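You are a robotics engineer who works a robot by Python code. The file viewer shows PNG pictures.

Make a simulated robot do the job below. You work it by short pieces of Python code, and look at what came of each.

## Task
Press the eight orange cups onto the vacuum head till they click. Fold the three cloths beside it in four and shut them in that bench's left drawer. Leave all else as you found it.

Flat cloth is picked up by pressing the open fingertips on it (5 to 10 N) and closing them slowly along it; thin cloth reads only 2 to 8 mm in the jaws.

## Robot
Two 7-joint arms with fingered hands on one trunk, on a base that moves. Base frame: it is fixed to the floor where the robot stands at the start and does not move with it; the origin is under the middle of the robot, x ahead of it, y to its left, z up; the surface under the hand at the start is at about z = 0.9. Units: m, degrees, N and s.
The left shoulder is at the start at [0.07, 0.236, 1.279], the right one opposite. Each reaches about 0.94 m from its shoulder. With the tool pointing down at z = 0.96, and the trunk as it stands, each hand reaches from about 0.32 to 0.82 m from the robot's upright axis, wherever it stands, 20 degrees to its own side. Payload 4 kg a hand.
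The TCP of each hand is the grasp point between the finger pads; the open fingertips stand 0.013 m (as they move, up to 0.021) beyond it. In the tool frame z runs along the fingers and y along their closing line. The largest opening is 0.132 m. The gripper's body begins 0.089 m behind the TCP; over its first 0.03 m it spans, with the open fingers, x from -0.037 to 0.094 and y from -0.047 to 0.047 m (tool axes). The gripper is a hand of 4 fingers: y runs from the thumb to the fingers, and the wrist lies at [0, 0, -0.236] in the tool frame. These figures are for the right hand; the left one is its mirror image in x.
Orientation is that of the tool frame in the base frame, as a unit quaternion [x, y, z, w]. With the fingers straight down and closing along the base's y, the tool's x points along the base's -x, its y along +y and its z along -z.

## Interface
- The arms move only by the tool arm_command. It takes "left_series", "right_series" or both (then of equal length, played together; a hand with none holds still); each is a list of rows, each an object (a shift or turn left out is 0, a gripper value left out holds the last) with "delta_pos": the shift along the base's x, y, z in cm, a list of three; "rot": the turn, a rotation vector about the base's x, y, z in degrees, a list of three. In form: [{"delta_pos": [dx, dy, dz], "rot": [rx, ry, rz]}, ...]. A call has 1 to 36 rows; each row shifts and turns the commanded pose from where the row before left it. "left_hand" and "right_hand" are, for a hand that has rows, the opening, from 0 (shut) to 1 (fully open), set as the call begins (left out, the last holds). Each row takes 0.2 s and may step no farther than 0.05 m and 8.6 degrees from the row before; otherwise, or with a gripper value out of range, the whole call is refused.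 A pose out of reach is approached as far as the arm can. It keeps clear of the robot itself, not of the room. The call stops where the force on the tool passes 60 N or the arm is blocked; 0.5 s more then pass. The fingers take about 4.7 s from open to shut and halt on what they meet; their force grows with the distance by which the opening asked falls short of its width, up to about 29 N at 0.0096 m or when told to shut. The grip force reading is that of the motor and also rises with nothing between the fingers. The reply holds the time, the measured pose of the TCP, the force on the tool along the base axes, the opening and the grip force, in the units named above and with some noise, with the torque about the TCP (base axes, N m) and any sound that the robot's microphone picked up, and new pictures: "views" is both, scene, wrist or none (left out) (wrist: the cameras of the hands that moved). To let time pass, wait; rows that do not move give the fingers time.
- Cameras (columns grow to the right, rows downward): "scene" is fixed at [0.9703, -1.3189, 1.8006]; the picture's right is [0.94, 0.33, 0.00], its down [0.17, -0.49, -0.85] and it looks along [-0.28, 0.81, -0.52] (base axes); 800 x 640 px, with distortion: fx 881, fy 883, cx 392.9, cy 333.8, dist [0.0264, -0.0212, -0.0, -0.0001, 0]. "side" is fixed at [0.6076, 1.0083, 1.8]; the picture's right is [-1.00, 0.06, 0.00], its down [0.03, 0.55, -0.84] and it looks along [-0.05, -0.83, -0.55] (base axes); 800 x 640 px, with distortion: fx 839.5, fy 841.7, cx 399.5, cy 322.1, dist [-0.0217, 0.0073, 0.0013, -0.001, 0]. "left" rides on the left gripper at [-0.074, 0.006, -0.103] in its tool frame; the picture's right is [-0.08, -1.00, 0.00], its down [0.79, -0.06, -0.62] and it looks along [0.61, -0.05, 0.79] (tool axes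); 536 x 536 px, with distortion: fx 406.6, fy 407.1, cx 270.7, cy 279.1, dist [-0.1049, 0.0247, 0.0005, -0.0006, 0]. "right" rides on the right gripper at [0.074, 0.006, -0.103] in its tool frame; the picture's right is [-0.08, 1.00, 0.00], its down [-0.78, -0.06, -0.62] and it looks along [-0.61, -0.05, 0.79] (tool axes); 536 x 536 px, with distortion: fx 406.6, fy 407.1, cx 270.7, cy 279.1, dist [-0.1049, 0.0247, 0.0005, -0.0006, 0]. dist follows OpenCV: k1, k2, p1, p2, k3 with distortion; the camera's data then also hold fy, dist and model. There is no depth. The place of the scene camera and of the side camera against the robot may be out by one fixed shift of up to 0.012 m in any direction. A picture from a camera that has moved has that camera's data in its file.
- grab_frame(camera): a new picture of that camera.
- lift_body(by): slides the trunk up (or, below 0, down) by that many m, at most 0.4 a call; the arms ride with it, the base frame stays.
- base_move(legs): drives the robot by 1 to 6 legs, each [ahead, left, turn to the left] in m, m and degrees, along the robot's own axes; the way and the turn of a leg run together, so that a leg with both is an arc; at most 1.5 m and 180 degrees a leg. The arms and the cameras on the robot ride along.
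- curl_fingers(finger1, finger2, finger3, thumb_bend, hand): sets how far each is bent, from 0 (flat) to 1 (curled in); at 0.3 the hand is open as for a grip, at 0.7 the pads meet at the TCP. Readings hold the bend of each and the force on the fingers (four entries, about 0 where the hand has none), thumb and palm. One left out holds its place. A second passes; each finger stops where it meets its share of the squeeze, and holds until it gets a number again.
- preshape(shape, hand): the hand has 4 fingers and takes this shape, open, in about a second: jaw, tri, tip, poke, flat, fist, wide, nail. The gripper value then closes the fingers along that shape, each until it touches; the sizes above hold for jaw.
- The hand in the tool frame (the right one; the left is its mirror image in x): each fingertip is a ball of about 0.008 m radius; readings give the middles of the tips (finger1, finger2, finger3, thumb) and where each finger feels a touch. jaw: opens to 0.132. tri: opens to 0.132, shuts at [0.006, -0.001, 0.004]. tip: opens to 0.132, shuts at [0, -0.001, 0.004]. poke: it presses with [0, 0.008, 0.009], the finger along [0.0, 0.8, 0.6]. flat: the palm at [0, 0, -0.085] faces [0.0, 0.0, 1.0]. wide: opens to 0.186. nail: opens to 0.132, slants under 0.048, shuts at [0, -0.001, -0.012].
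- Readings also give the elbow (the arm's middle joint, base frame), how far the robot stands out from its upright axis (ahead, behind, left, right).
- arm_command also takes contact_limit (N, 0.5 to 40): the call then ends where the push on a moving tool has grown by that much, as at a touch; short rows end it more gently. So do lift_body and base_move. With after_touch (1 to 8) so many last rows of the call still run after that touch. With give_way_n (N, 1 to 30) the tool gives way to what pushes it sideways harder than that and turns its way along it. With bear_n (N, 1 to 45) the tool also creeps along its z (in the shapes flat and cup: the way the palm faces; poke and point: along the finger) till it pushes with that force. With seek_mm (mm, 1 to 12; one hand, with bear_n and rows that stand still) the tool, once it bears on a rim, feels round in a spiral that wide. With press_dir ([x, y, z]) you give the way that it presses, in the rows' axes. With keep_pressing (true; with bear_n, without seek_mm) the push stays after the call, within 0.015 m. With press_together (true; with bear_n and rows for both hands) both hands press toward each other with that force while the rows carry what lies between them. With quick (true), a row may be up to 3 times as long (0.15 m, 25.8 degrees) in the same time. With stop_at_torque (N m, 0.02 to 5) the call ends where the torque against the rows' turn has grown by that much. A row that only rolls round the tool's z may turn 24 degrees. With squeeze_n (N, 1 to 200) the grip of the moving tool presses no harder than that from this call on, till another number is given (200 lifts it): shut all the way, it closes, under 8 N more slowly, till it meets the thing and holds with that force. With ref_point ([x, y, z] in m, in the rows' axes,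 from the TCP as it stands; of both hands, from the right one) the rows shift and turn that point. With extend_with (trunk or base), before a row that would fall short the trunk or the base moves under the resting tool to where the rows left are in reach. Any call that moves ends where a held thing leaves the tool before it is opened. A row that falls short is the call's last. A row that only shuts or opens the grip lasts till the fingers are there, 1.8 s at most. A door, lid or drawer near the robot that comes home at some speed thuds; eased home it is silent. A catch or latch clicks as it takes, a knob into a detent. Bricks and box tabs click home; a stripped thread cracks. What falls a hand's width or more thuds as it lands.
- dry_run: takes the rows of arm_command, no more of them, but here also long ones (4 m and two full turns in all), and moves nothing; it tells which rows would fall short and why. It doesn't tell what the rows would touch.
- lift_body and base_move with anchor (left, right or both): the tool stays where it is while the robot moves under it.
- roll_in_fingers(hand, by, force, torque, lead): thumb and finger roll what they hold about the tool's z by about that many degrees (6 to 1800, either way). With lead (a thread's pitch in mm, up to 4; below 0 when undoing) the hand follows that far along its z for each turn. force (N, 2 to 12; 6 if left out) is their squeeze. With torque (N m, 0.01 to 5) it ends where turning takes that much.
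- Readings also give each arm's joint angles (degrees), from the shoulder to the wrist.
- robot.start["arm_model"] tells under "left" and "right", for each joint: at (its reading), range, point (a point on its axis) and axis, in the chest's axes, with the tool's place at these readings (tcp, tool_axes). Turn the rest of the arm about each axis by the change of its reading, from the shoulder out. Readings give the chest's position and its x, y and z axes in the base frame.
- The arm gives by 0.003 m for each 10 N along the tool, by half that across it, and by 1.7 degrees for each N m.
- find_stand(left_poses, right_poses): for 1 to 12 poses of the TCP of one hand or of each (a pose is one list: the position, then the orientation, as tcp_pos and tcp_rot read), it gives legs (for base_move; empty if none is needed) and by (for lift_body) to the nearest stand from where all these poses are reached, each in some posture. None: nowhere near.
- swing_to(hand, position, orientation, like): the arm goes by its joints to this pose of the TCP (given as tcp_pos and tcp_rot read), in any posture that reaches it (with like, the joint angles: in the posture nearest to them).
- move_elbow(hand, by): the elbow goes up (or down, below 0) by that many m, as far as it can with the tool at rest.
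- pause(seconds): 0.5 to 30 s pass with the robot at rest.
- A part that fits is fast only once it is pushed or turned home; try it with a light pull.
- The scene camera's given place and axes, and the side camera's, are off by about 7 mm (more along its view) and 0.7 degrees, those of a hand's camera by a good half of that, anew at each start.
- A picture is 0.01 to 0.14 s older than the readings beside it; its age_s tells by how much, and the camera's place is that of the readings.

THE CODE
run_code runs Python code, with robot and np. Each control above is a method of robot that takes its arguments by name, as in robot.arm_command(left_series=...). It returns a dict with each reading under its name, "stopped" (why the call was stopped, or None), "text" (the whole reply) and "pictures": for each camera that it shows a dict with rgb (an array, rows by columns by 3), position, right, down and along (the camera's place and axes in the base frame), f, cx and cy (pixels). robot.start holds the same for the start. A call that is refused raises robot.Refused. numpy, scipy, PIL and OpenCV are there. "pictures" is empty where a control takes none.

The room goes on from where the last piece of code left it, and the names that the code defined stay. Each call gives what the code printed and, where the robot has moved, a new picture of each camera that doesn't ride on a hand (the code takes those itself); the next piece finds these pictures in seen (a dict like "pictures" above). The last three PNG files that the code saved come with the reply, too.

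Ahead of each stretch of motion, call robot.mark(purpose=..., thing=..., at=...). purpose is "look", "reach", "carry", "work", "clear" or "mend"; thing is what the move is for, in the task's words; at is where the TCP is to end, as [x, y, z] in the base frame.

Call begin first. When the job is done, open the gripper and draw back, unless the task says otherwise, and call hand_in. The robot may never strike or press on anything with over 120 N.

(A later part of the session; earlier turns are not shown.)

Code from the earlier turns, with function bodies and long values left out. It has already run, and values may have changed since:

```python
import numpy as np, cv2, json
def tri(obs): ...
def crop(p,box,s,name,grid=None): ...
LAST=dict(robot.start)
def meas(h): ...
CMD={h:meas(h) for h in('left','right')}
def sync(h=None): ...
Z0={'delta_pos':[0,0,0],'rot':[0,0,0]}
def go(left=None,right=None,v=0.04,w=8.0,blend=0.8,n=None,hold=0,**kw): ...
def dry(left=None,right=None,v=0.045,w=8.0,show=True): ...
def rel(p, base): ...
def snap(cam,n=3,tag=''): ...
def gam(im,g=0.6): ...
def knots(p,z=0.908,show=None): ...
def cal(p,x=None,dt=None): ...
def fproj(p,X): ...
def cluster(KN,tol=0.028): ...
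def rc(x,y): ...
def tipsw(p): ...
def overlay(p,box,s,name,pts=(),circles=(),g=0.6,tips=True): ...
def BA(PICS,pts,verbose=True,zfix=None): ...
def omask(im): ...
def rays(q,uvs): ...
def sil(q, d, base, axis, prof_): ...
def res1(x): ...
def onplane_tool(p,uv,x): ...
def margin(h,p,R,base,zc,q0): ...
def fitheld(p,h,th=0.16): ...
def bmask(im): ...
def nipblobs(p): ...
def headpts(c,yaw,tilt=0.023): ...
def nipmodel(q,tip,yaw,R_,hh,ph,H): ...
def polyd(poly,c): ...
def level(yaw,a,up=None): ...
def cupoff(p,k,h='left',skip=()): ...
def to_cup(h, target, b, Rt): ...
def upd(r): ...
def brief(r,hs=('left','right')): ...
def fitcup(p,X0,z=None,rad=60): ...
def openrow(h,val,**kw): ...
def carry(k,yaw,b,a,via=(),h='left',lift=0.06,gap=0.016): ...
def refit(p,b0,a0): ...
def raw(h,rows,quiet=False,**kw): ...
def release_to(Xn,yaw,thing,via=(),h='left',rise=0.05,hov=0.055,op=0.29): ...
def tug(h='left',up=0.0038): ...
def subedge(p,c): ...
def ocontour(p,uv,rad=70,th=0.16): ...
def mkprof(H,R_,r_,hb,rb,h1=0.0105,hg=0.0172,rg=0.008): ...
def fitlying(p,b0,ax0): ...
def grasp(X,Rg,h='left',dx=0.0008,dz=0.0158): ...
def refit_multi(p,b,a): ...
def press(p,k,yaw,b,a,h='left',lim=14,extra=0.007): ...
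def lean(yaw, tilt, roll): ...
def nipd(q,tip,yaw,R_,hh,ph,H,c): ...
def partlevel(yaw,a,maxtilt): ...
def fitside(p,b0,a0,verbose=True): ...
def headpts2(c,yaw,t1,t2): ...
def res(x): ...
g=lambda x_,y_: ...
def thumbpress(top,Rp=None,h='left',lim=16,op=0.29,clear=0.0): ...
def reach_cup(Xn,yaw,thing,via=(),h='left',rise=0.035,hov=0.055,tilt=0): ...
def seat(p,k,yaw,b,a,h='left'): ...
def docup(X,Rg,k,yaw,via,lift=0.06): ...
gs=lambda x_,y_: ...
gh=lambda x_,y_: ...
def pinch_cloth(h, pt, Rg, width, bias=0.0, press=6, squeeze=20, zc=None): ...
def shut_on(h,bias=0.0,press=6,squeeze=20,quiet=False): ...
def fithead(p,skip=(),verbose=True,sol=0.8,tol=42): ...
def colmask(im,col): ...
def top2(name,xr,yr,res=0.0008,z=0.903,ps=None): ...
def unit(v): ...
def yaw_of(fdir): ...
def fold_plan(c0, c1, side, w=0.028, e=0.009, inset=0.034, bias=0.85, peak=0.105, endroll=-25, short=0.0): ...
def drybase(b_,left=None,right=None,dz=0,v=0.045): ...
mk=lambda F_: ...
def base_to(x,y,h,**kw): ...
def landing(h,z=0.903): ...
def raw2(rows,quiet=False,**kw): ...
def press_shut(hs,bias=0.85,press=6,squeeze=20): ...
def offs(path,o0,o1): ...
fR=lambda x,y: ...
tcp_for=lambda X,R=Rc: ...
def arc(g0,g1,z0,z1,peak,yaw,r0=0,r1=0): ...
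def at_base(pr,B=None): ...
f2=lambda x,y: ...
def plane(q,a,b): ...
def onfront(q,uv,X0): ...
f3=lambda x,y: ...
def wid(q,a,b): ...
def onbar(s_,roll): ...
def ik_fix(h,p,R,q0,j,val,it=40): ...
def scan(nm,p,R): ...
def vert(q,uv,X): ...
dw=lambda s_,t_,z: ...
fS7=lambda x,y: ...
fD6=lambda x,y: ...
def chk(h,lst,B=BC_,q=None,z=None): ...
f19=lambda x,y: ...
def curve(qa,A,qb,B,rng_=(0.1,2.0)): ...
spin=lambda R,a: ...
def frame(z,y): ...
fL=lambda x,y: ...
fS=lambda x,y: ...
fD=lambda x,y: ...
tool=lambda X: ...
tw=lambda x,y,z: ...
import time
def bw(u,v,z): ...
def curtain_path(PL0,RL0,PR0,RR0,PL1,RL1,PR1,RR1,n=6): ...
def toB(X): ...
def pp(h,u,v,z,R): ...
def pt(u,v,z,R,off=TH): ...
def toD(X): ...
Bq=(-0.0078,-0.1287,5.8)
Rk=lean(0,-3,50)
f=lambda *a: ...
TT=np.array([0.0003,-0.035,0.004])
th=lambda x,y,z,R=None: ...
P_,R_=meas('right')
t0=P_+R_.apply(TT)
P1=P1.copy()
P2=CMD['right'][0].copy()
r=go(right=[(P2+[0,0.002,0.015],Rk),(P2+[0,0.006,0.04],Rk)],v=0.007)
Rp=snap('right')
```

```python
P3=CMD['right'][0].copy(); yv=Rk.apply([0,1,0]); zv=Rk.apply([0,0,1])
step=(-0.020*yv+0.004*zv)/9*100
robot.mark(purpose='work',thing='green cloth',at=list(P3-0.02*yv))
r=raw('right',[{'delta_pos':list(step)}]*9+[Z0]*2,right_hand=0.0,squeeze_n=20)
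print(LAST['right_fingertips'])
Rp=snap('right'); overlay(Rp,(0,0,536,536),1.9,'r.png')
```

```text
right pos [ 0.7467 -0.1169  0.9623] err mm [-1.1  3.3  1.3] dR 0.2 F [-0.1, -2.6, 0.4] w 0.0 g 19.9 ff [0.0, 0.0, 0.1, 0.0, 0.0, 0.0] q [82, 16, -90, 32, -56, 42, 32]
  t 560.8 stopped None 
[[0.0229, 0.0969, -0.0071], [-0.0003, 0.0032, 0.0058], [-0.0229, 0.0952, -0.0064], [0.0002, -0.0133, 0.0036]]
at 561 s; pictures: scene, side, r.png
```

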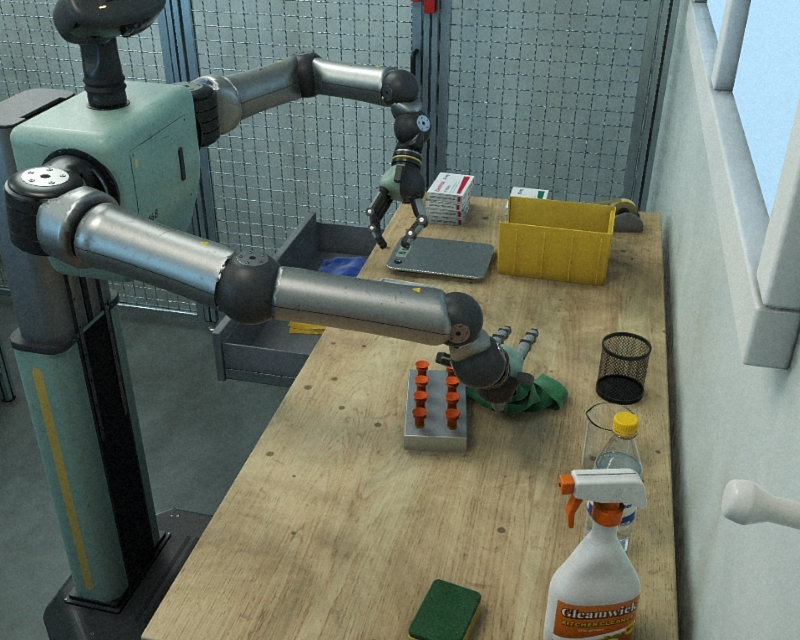

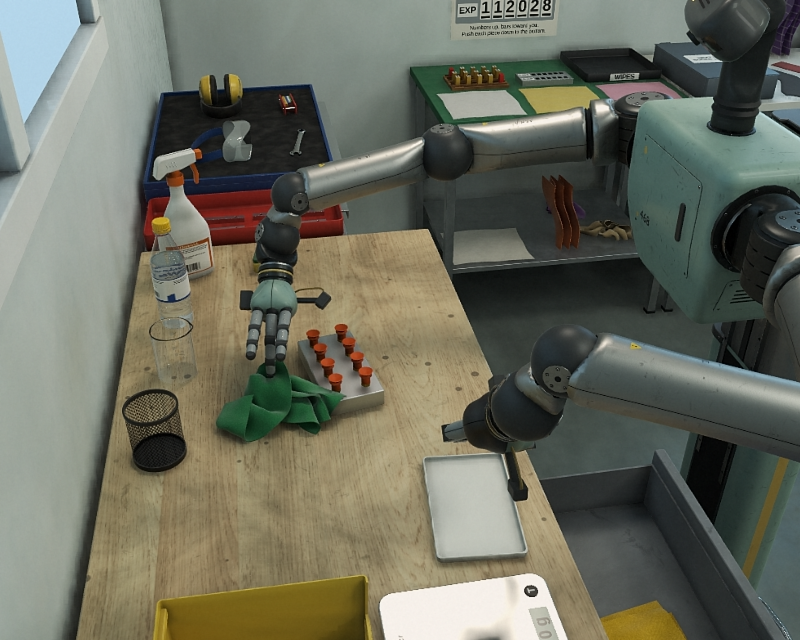

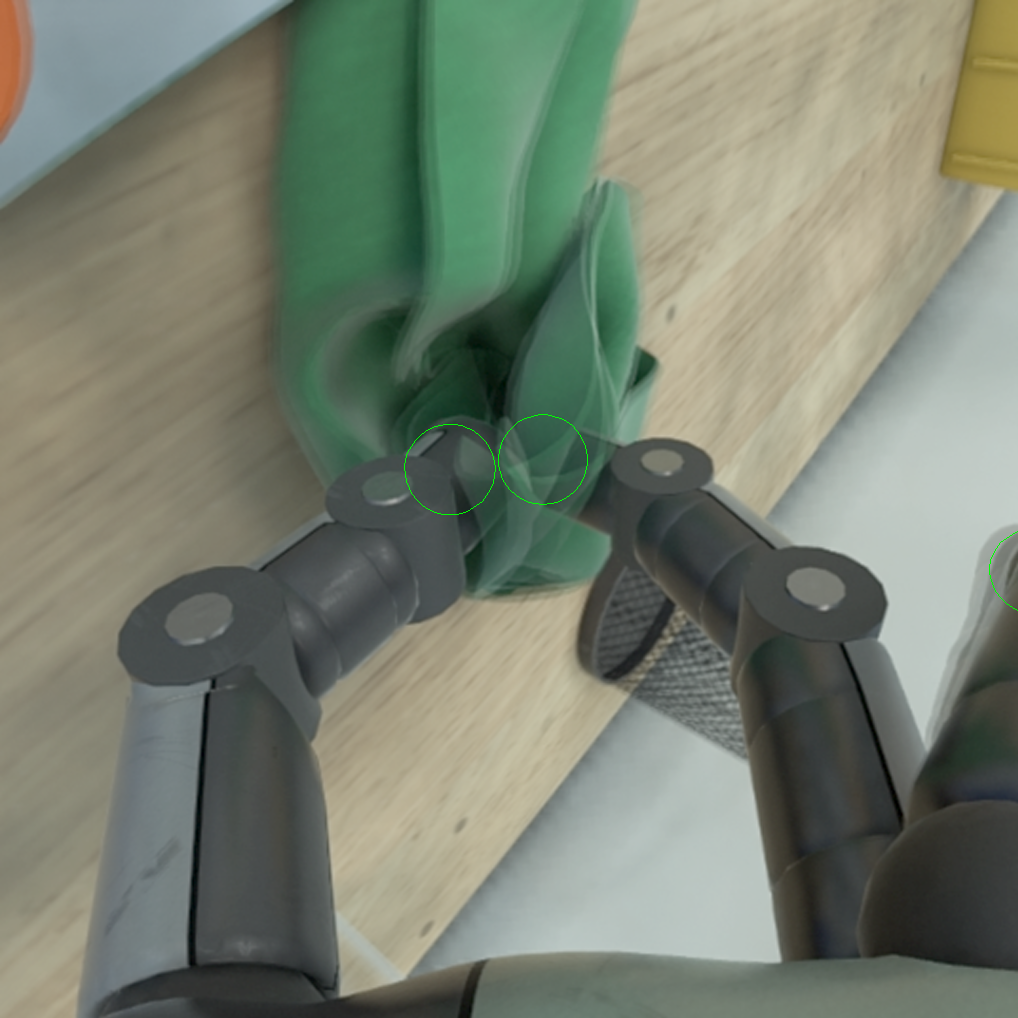

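```python
time.sleep(1.0); Rp=snap('right'); overlay(Rp,(150,60,400,340),3.6,'r.png',tips=False); print(LAST['right_fingertips'])
```

```text
[[0.0229, 0.0969, -0.0071], [-0.0003, 0.0032, 0.0058], [-0.0229, 0.0952, -0.0064], [0.0002, -0.0133, 0.0036]]
at 562 s; pictures: r.png
```

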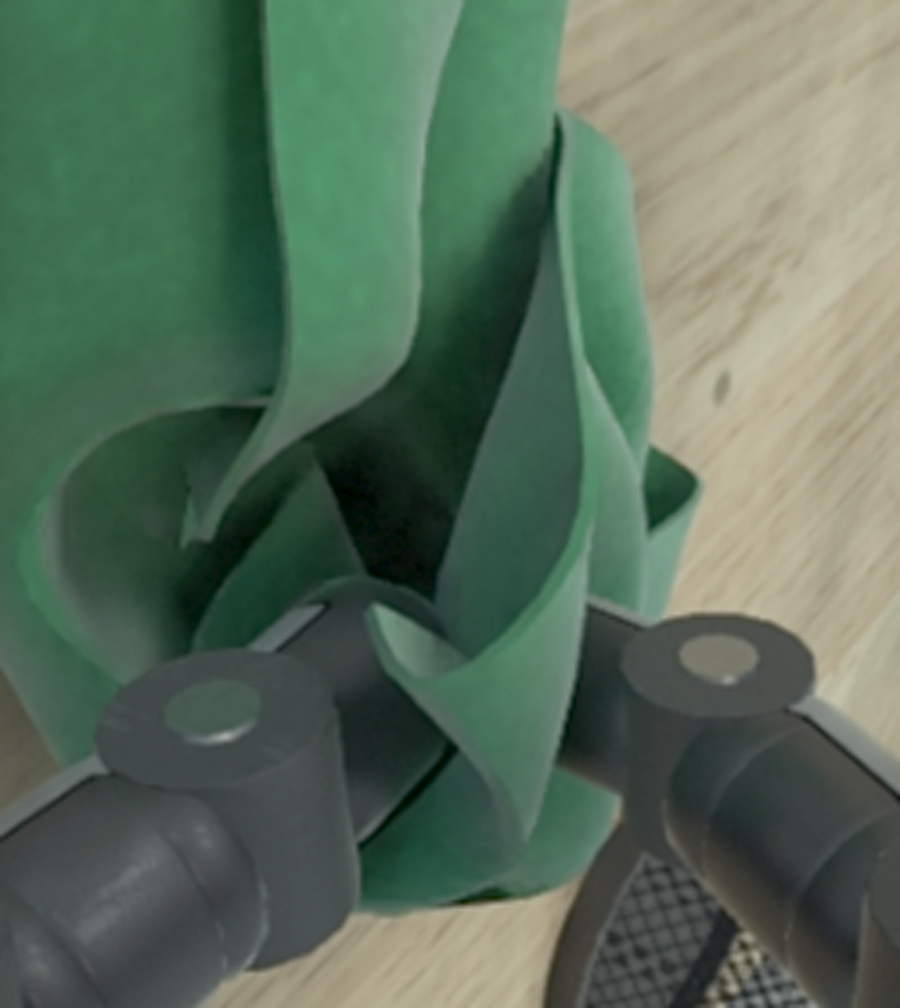

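```python
W1=[(np.array([0.735,-0.105,1.06]),lean(15,-5,42)),(np.array([0.70,-0.09,1.17]),lean(50,-18,22)),(np.array([0.685,-0.09,1.235]),lean(75,-28,5))]
chk('right',[(str(i),p,R) for i,(p,R) in enumerate(W1)],Bq,z=1.27)
W2=[(np.array([0.58,-0.13,1.36]),lean(88,-25,-10)),(np.array([0.49,-0.17,1.34]),lean(96,-15,-18)),(np.array([0.475,-0.18,1.275]),lean(96,-5,-18))]
chk('right',[('w',W1[-1][0]+[0,0,0.13],W1[-1][1])]+[(str(i),p,R) for i,(p,R) in enumerate(W2)],Bq,z=1.40)
r=dry(right=W1)
```

```text
right 0 22 [100, 11, -125, 37, -35, 66, 53]
right 1 13 [118, 4, -134, 44, -45, 70, 25]
right 2 22 [126, 10, -125, 55, -52, 59, -4]
right w 23 [125, 10, -124, 54, -54, 58, -5]
right 0 26 [132, 32, -111, 95, -58, 33, -9]
right 1 21 [140, 39, -109, 120, -63, 25, -5]
right 2 18 [139, 32, -114, 126, -64, 17, 3]
DRY: every row is in reach
right fingertips at the last pose, as now bent (base frame): [[0.602, -0.088, 1.229], [0.681, -0.087, 1.229], [0.61, -0.049, 1.252], [0.695, -0.092, 1.231]]
at 562 s; pictures: scene, side
```

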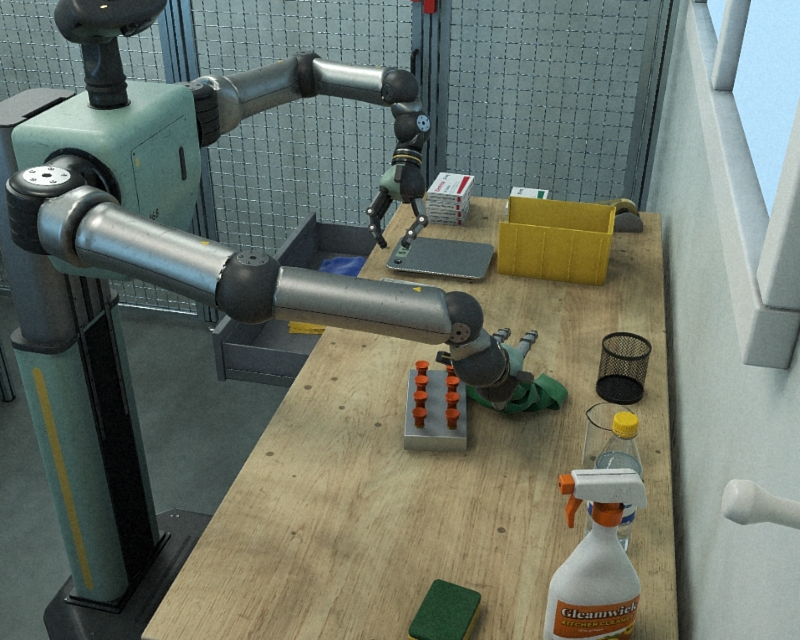

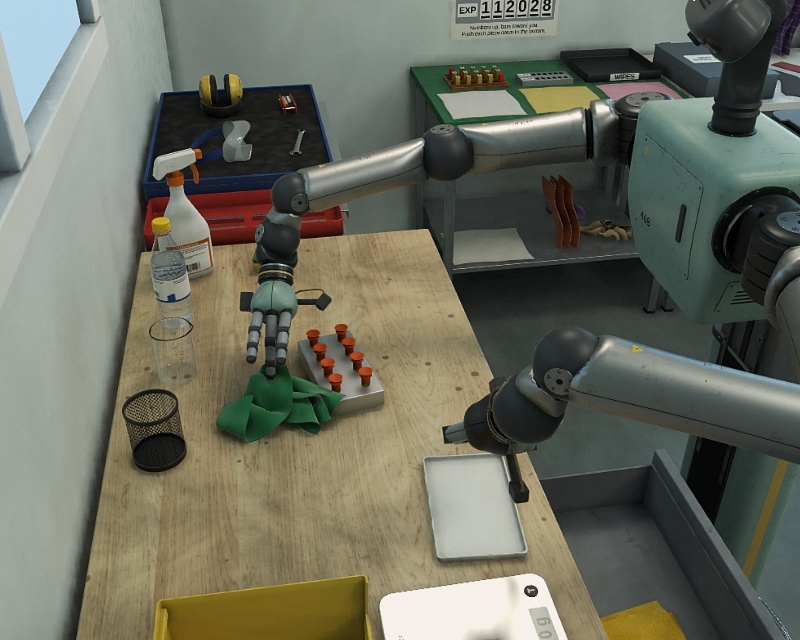

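```python
robot.mark(purpose='carry',thing='green cloth',at=list(W2[-1][0]))
r=upd(robot.lift_body(by=0.13)); sync('left'); sync('right'); brief(r)
Wp=[(p+[0,0,0.13],R) for p,R in W1]+W2[:2]+[(np.array([0.475,-0.18,1.30]),lean(96,-5,-18))]
r=dry(right=Wp,show=False); assert 'every row' in r['text'], r['text']
r=go(right=Wp,v=0.028,w=6.5)
time.sleep(1.5)
S=snap('scene',4); D=snap('side',4); Lp=snap('left')
overlay(Lp,(0,0,536,536),1.9,'l.png')
crop(gam(S['rgb'],0.7),(260,160,420,420),4,'s.png',grid=20)
crop(gam(D['rgb'],0.6),(370,130,510,390),4,'d.png',grid=20)
```

```text
left pos [0.4397 0.1719 1.1768] err mm [0. 0. 0.] dR 0.0 F [-0.2, -0.4, -0.3] w 0.0315 g 0.0 ff [0.1, 0.0, 0.0, 0.1, 0.1, 0.0] q [90, 75, -85, 110, -67, 34, -46]
right pos [ 0.7463 -0.1149  1.0919] err mm [0. 0. 0.] dR 0.0 F [-0.2, 0.0, -0.2] w 0.0 g 19.7 ff [0.1, 0.1, 0.0, 0.0, 0.0, 0.1] q [82, 16, -90, 33, -56, 42, 33]
  t 563.8 stopped None 
right pos [ 0.4724 -0.1796  1.3022] err mm [ 2.6 -0.4 -2.2] dR 0.2 F [1.9, -1.4, -0.4] w 0.0 g 20.2 ff [0.1, 0.0, 0.0, 0.1, 0.0, 0.1] q [149, 30, -120, 126, -58, 24, 4]
  t 569.4 stopped None
at 573 s; pictures: scene, side, l.png, s.png, d.png
```

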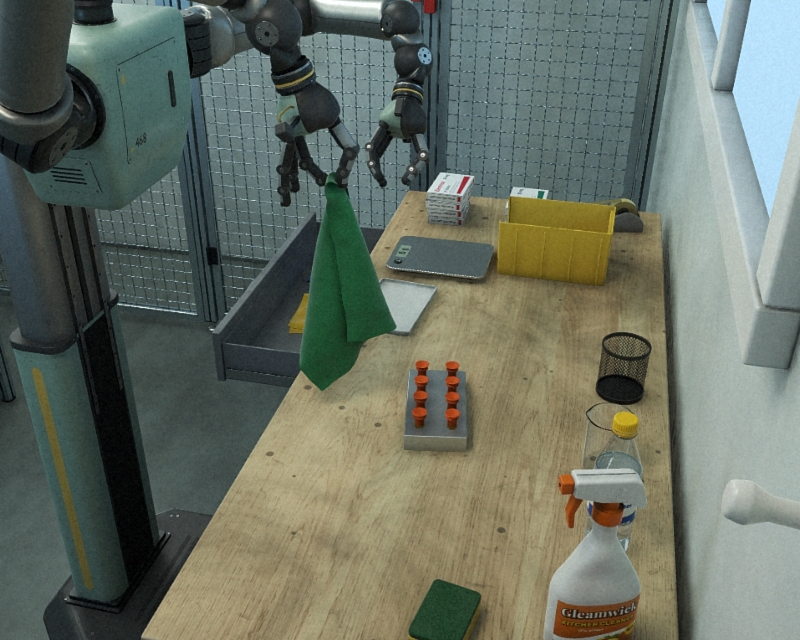

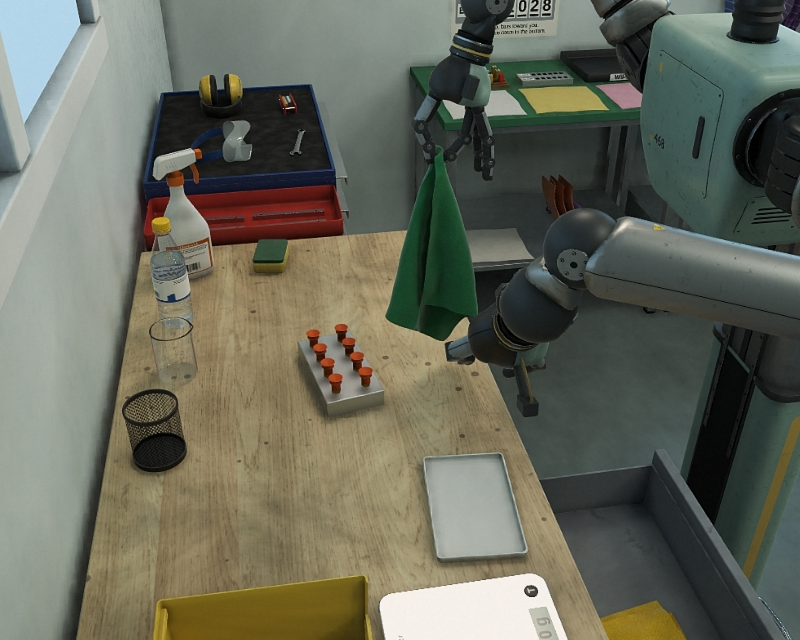

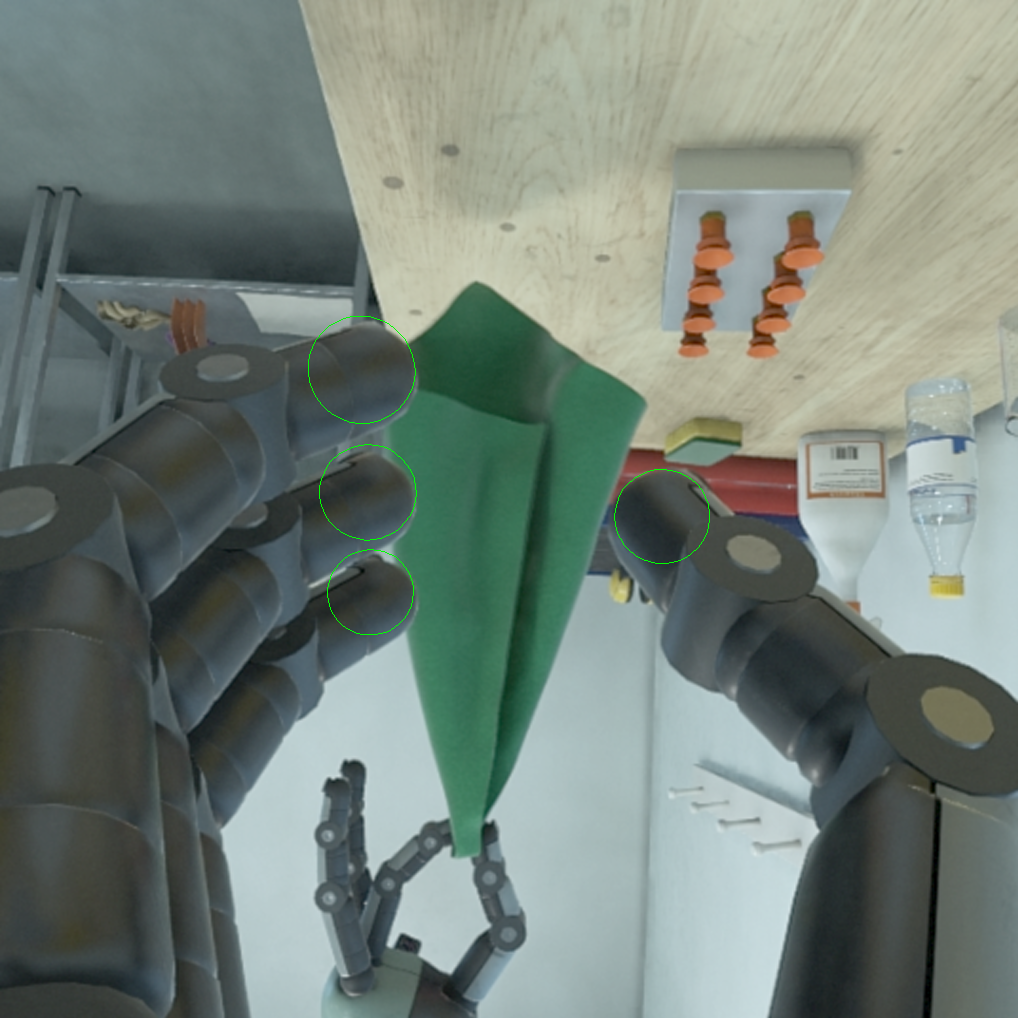

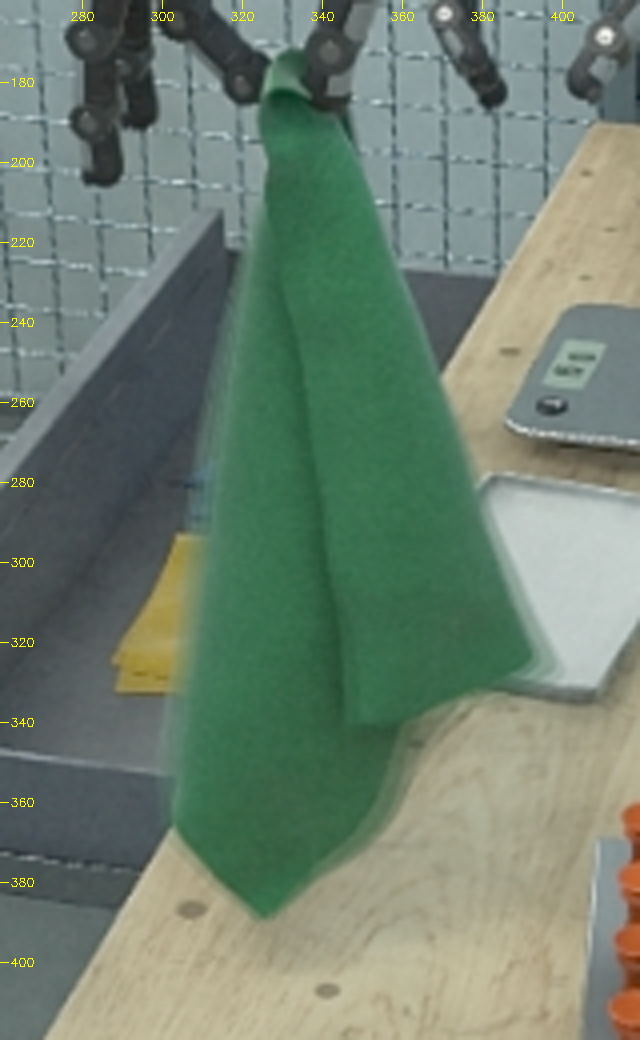

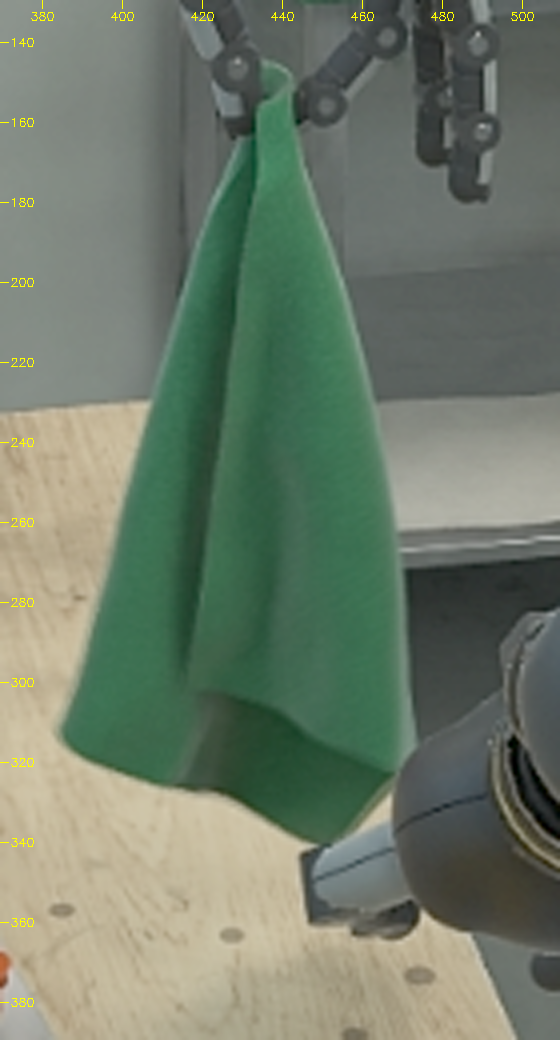

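```python
time.sleep(2.0)
S=snap('scene',4); D=snap('side',4); Lp=snap('left',4)
crop(gam(Lp['rgb'],0.5),(180,130,360,330),5,'l.png',grid=20)
crop(gam(S['rgb'],0.55),(280,250,420,400),6,'s.png',grid=20)
crop(gam(D['rgb'],0.5),(370,240,490,360),7,'d.png',grid=20)
```

```text
at 578 s; pictures: l.png, s.png, d.png
```

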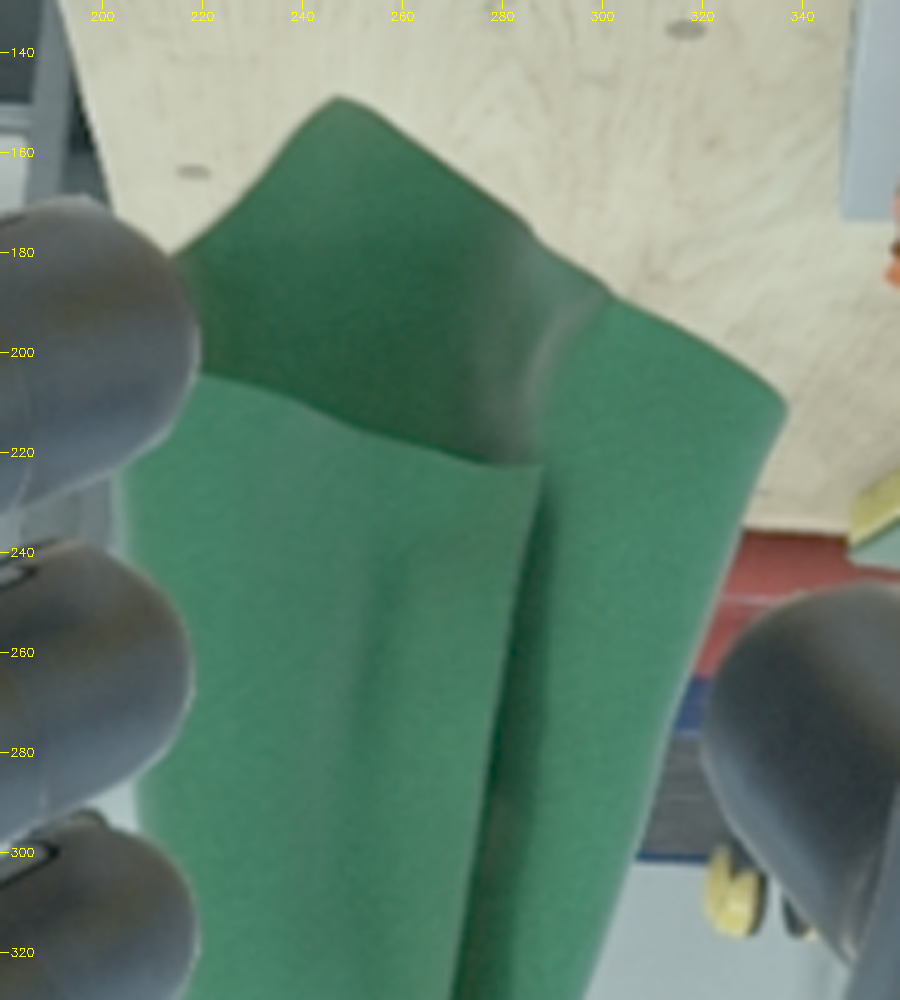

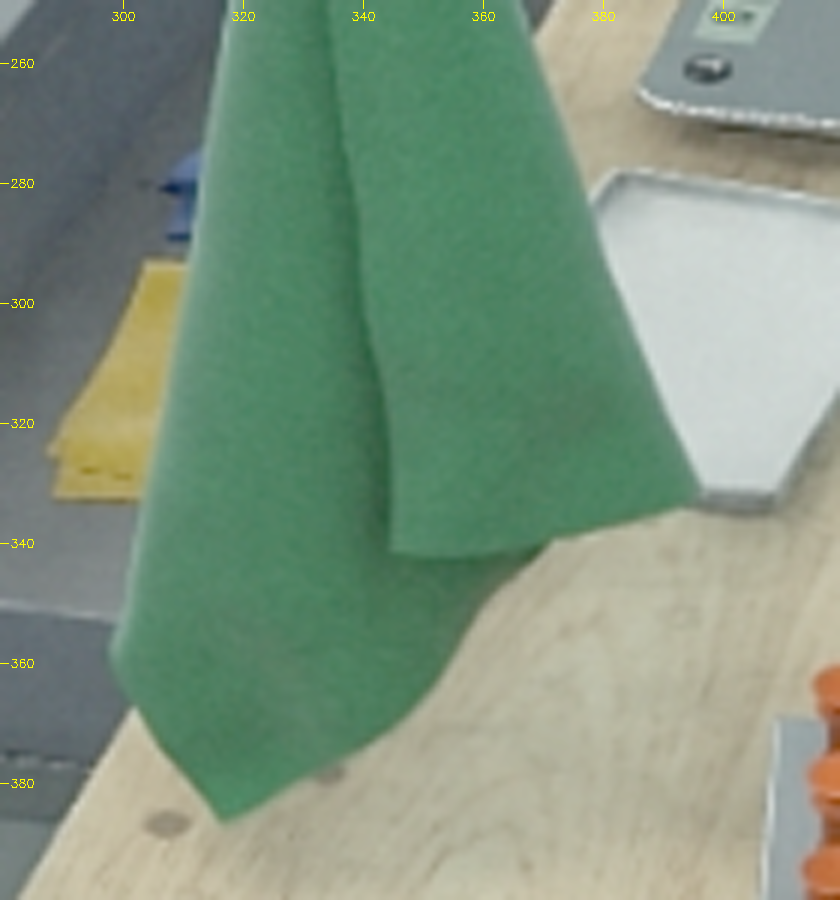

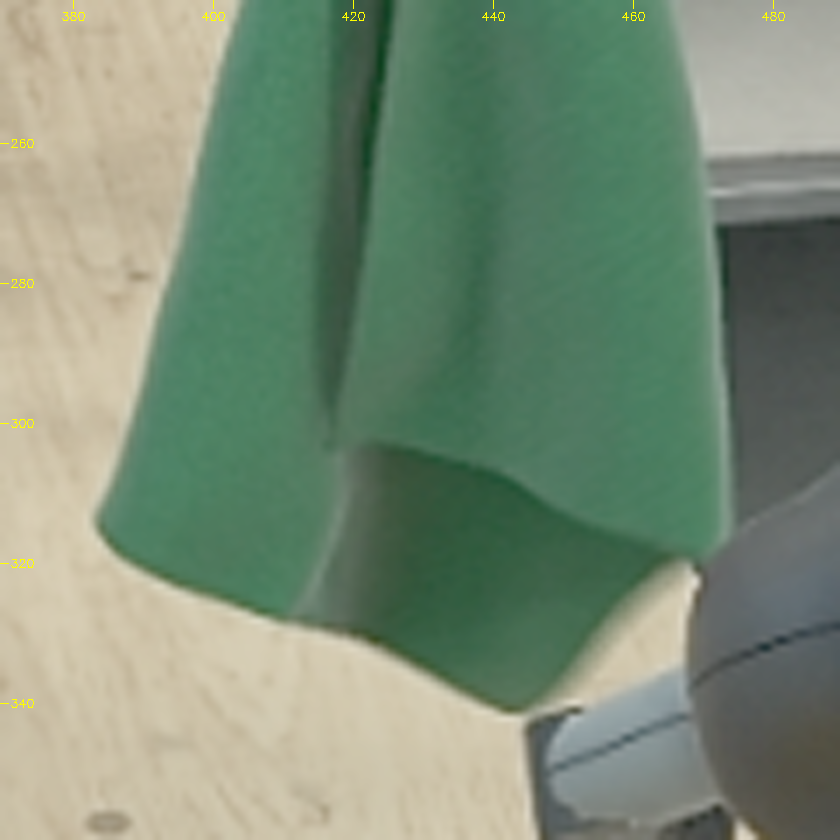

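```python
time.sleep(2.6)
r=upd(robot.pause(seconds=1.5))
S=snap('scene',3); D=snap('side',3); Lp=snap('left',3); Rp=snap('right',3)
crop(gam(Lp['rgb'],0.5),(180,130,360,330),5,'l.png',grid=20)
overlay(Rp,(0,0,536,536),1.9,'r.png',g=0.5)
crop(gam(D['rgb'],0.5),(370,240,490,360),7,'d.png',grid=20)
```

```text
at 581 s; pictures: scene, side, l.png, r.png, d.png
```

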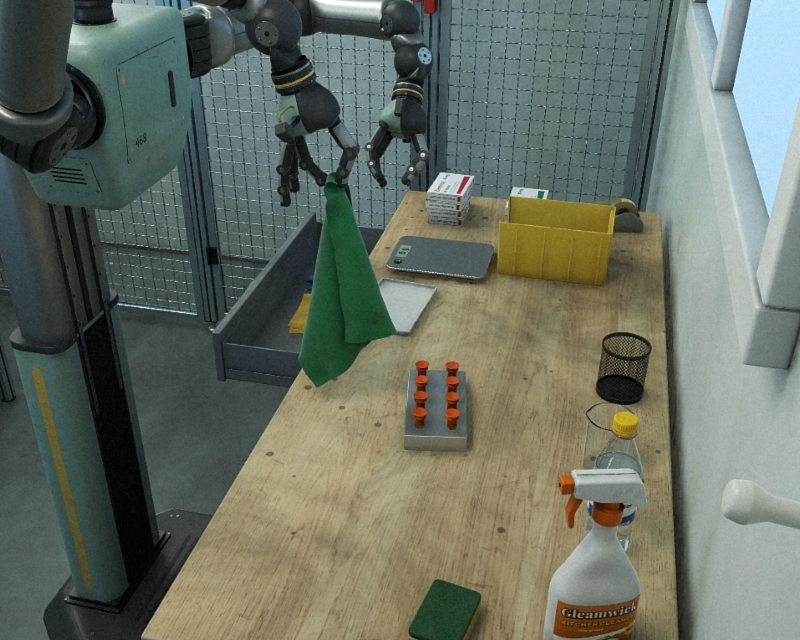

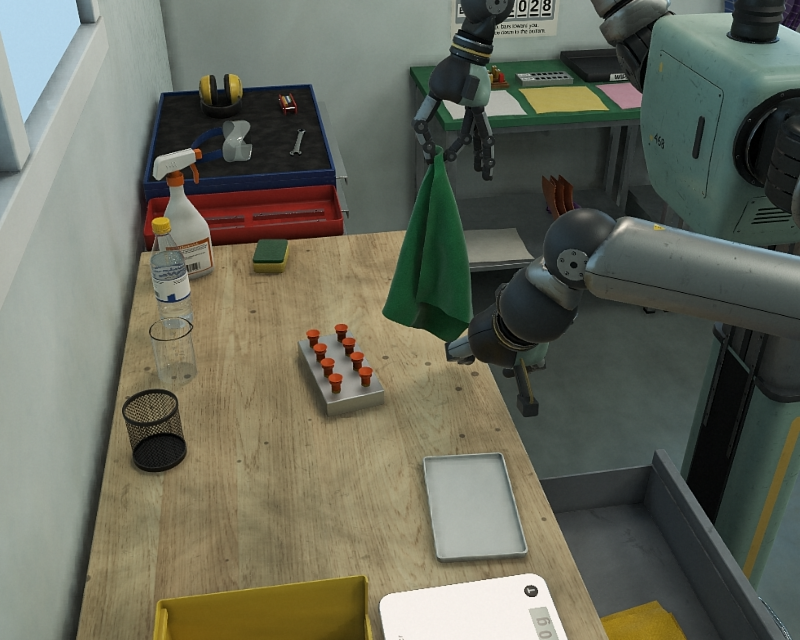

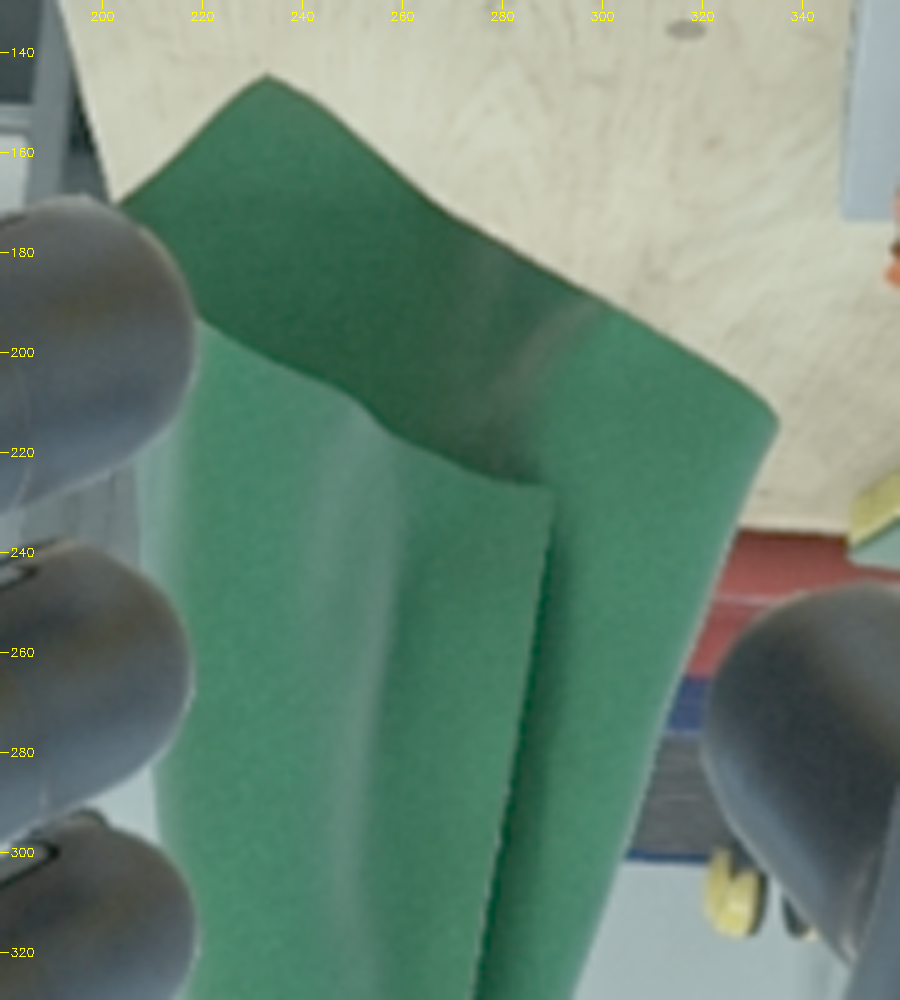

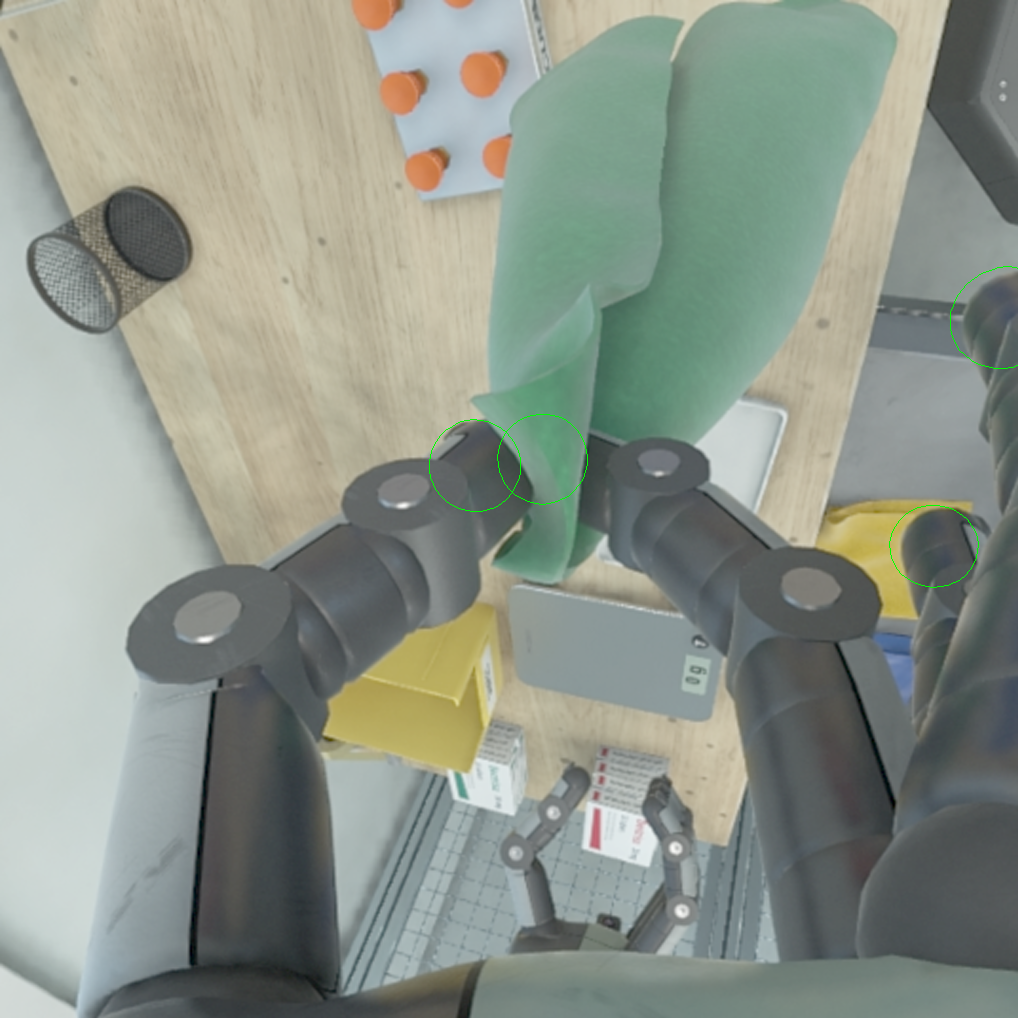

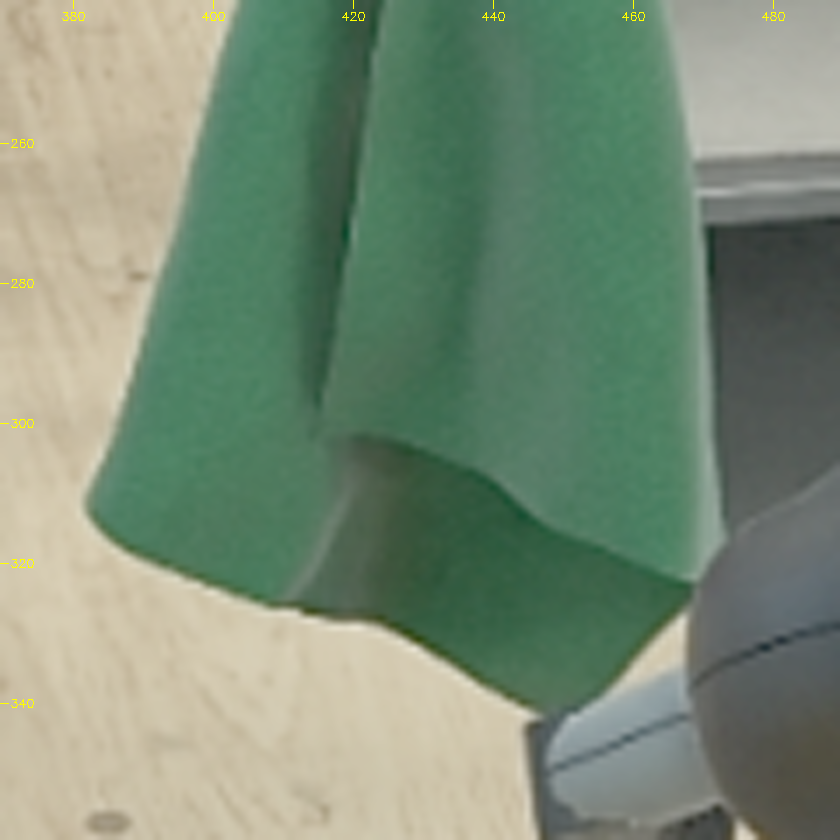

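```python
qs,qd,ql=cal(S),cal(D),cal(Lp)
print('A',tri([(ql,(290,227)),(qd,(415.5,302))]))
print('ridge bottom',tri([(ql,(300,190)),(qd,(411,327))]))
print('far fold',tri([(ql,(335,214)),(qd,(382,311))]),tri([(ql,(335,214)),(qd,(382,311)),(qs,(395,331))]))
print('tip',tri([(ql,(233,144)),(qs,(318,387))]),tri([(qd,(449,342)),(qs,(318,387))]))
print('flap bottom'); curve(ql,[(275,225),(258,217),(250,209),(235,202),(220,193)],qd,[(415.5,302),(422,301.5),(432,305),(440,308),(447,314),(458,319),(469,323)],(0.2,0.7))
print('near fold',tri([(qd,(470,324)),(qs,(299,360))]))
print('C',tri([(cal(Rp),np.array([683,22])/1.9),(qs,(348,342))]))
```

```text
A (array([ 0.50493551, -0.1458621 ,  1.06156266]), [0.0021, 0.0021])
ridge bottom (array([ 0.51286252, -0.1336183 ,  1.02050513]), [0.0019, 0.0019])
far fold (array([ 0.56056776, -0.15588794,  1.03829147]), [0.0036, 0.0036]) (array([ 0.55887174, -0.1483247 ,  1.0424862 ]), [0.0045, 0.0036, 0.0015])
tip (array([ 0.43597701, -0.19877424,  0.93618036]), [0.0, 0.0]) (array([ 0.43777757, -0.20330837,  0.93974528]), [0.0003, 0.0003])
flap bottom
[ 0.491 -0.16   1.055] 0.04
[ 0.47  -0.152  1.05 ] 0.03
[ 0.462 -0.174  1.033] 0.04
[ 0.441 -0.122  1.045] 0.0
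[ 0.424 -0.123  1.036] 0.04
near fold (array([ 0.40217688, -0.19594544,  0.9818484 ]), [0.0003, 0.0003])
C (array([ 0.49018596, -0.20018396,  1.03726136]), [0.0044, 0.0044])
at 581 s; pictures: none, as the robot has not moved
```

```python
RL=lean(75,72,0); PLp=np.array([0.492,-0.052,1.062])
Rr=[(np.array([0.475,-0.18,1.262]),lean(141,-5,-8))]
L=[(np.array([0.47,0.04,1.10]),lean(82,62,0)),(PLp,RL)]
r=dry(left=L,right=Rr); assert 'every row' in r['text']
robot.mark(purpose='reach',thing='green cloth',at=[0.478,-0.14,1.045])
r=upd(robot.preshape(shape='tip',hand='left'))
r=go(left=L,right=Rr,v=0.013,w=2.2,left_hand=0.19)
time.sleep(2.0)
S=snap('scene',3); D=snap('side',3); Lp=snap('left',3)
overlay(Lp,(0,0,536,536),1.9,'l.png',g=0.5)
crop(gam(S['rgb'],0.6),(260,190,440,420),4.3,'s.png',grid=20)
print(LAST['left_fingertips'])
```

```text
DRY: every row is in reach
left fingertips at the last pose, as now bent (base frame): [[0.469, -0.045, 1.039], [0.467, -0.052, 1.061], [0.465, -0.059, 1.083], [0.515, -0.064, 1.062]]
right fingertips at the last pose, as now bent (base frame): [[0.443, -0.253, 1.247], [0.472, -0.181, 1.257], [0.408, -0.225, 1.252], [0.48, -0.172, 1.262]]
left pos [ 0.4923 -0.0537  1.0628] err mm [-0.3  1.7 -0.8] dR 0.3 F [-0.8, -0.2, -0.3] w 0.0252 g 0.1 ff [0.0, 0.0, 0.1, 0.0, 0.1, 0.1] q [69, 38, -90, 78, -44, 54, -61]
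right pos [ 0.4745 -0.1792  1.2626] err mm [ 0.5 -0.8 -0.6] dR 0.3 F [1.5, -2.8, -0.2] w 0.0 g 19.8 ff [0.1, 0.0, 0.1, 0.1, 0.0, 0.0] q [142, 29, -126, 116, -52, 35, -47]
  t 587.4 stopped None 
[[-0.0228, 0.1014, -0.0117], [-0.0005, 0.0199, 0.0051], [0.0237, 0.1012, -0.0104], [0.0009, -0.022, 0.0043]]
at 590 s; pictures: scene, side, l.png, s.png
```

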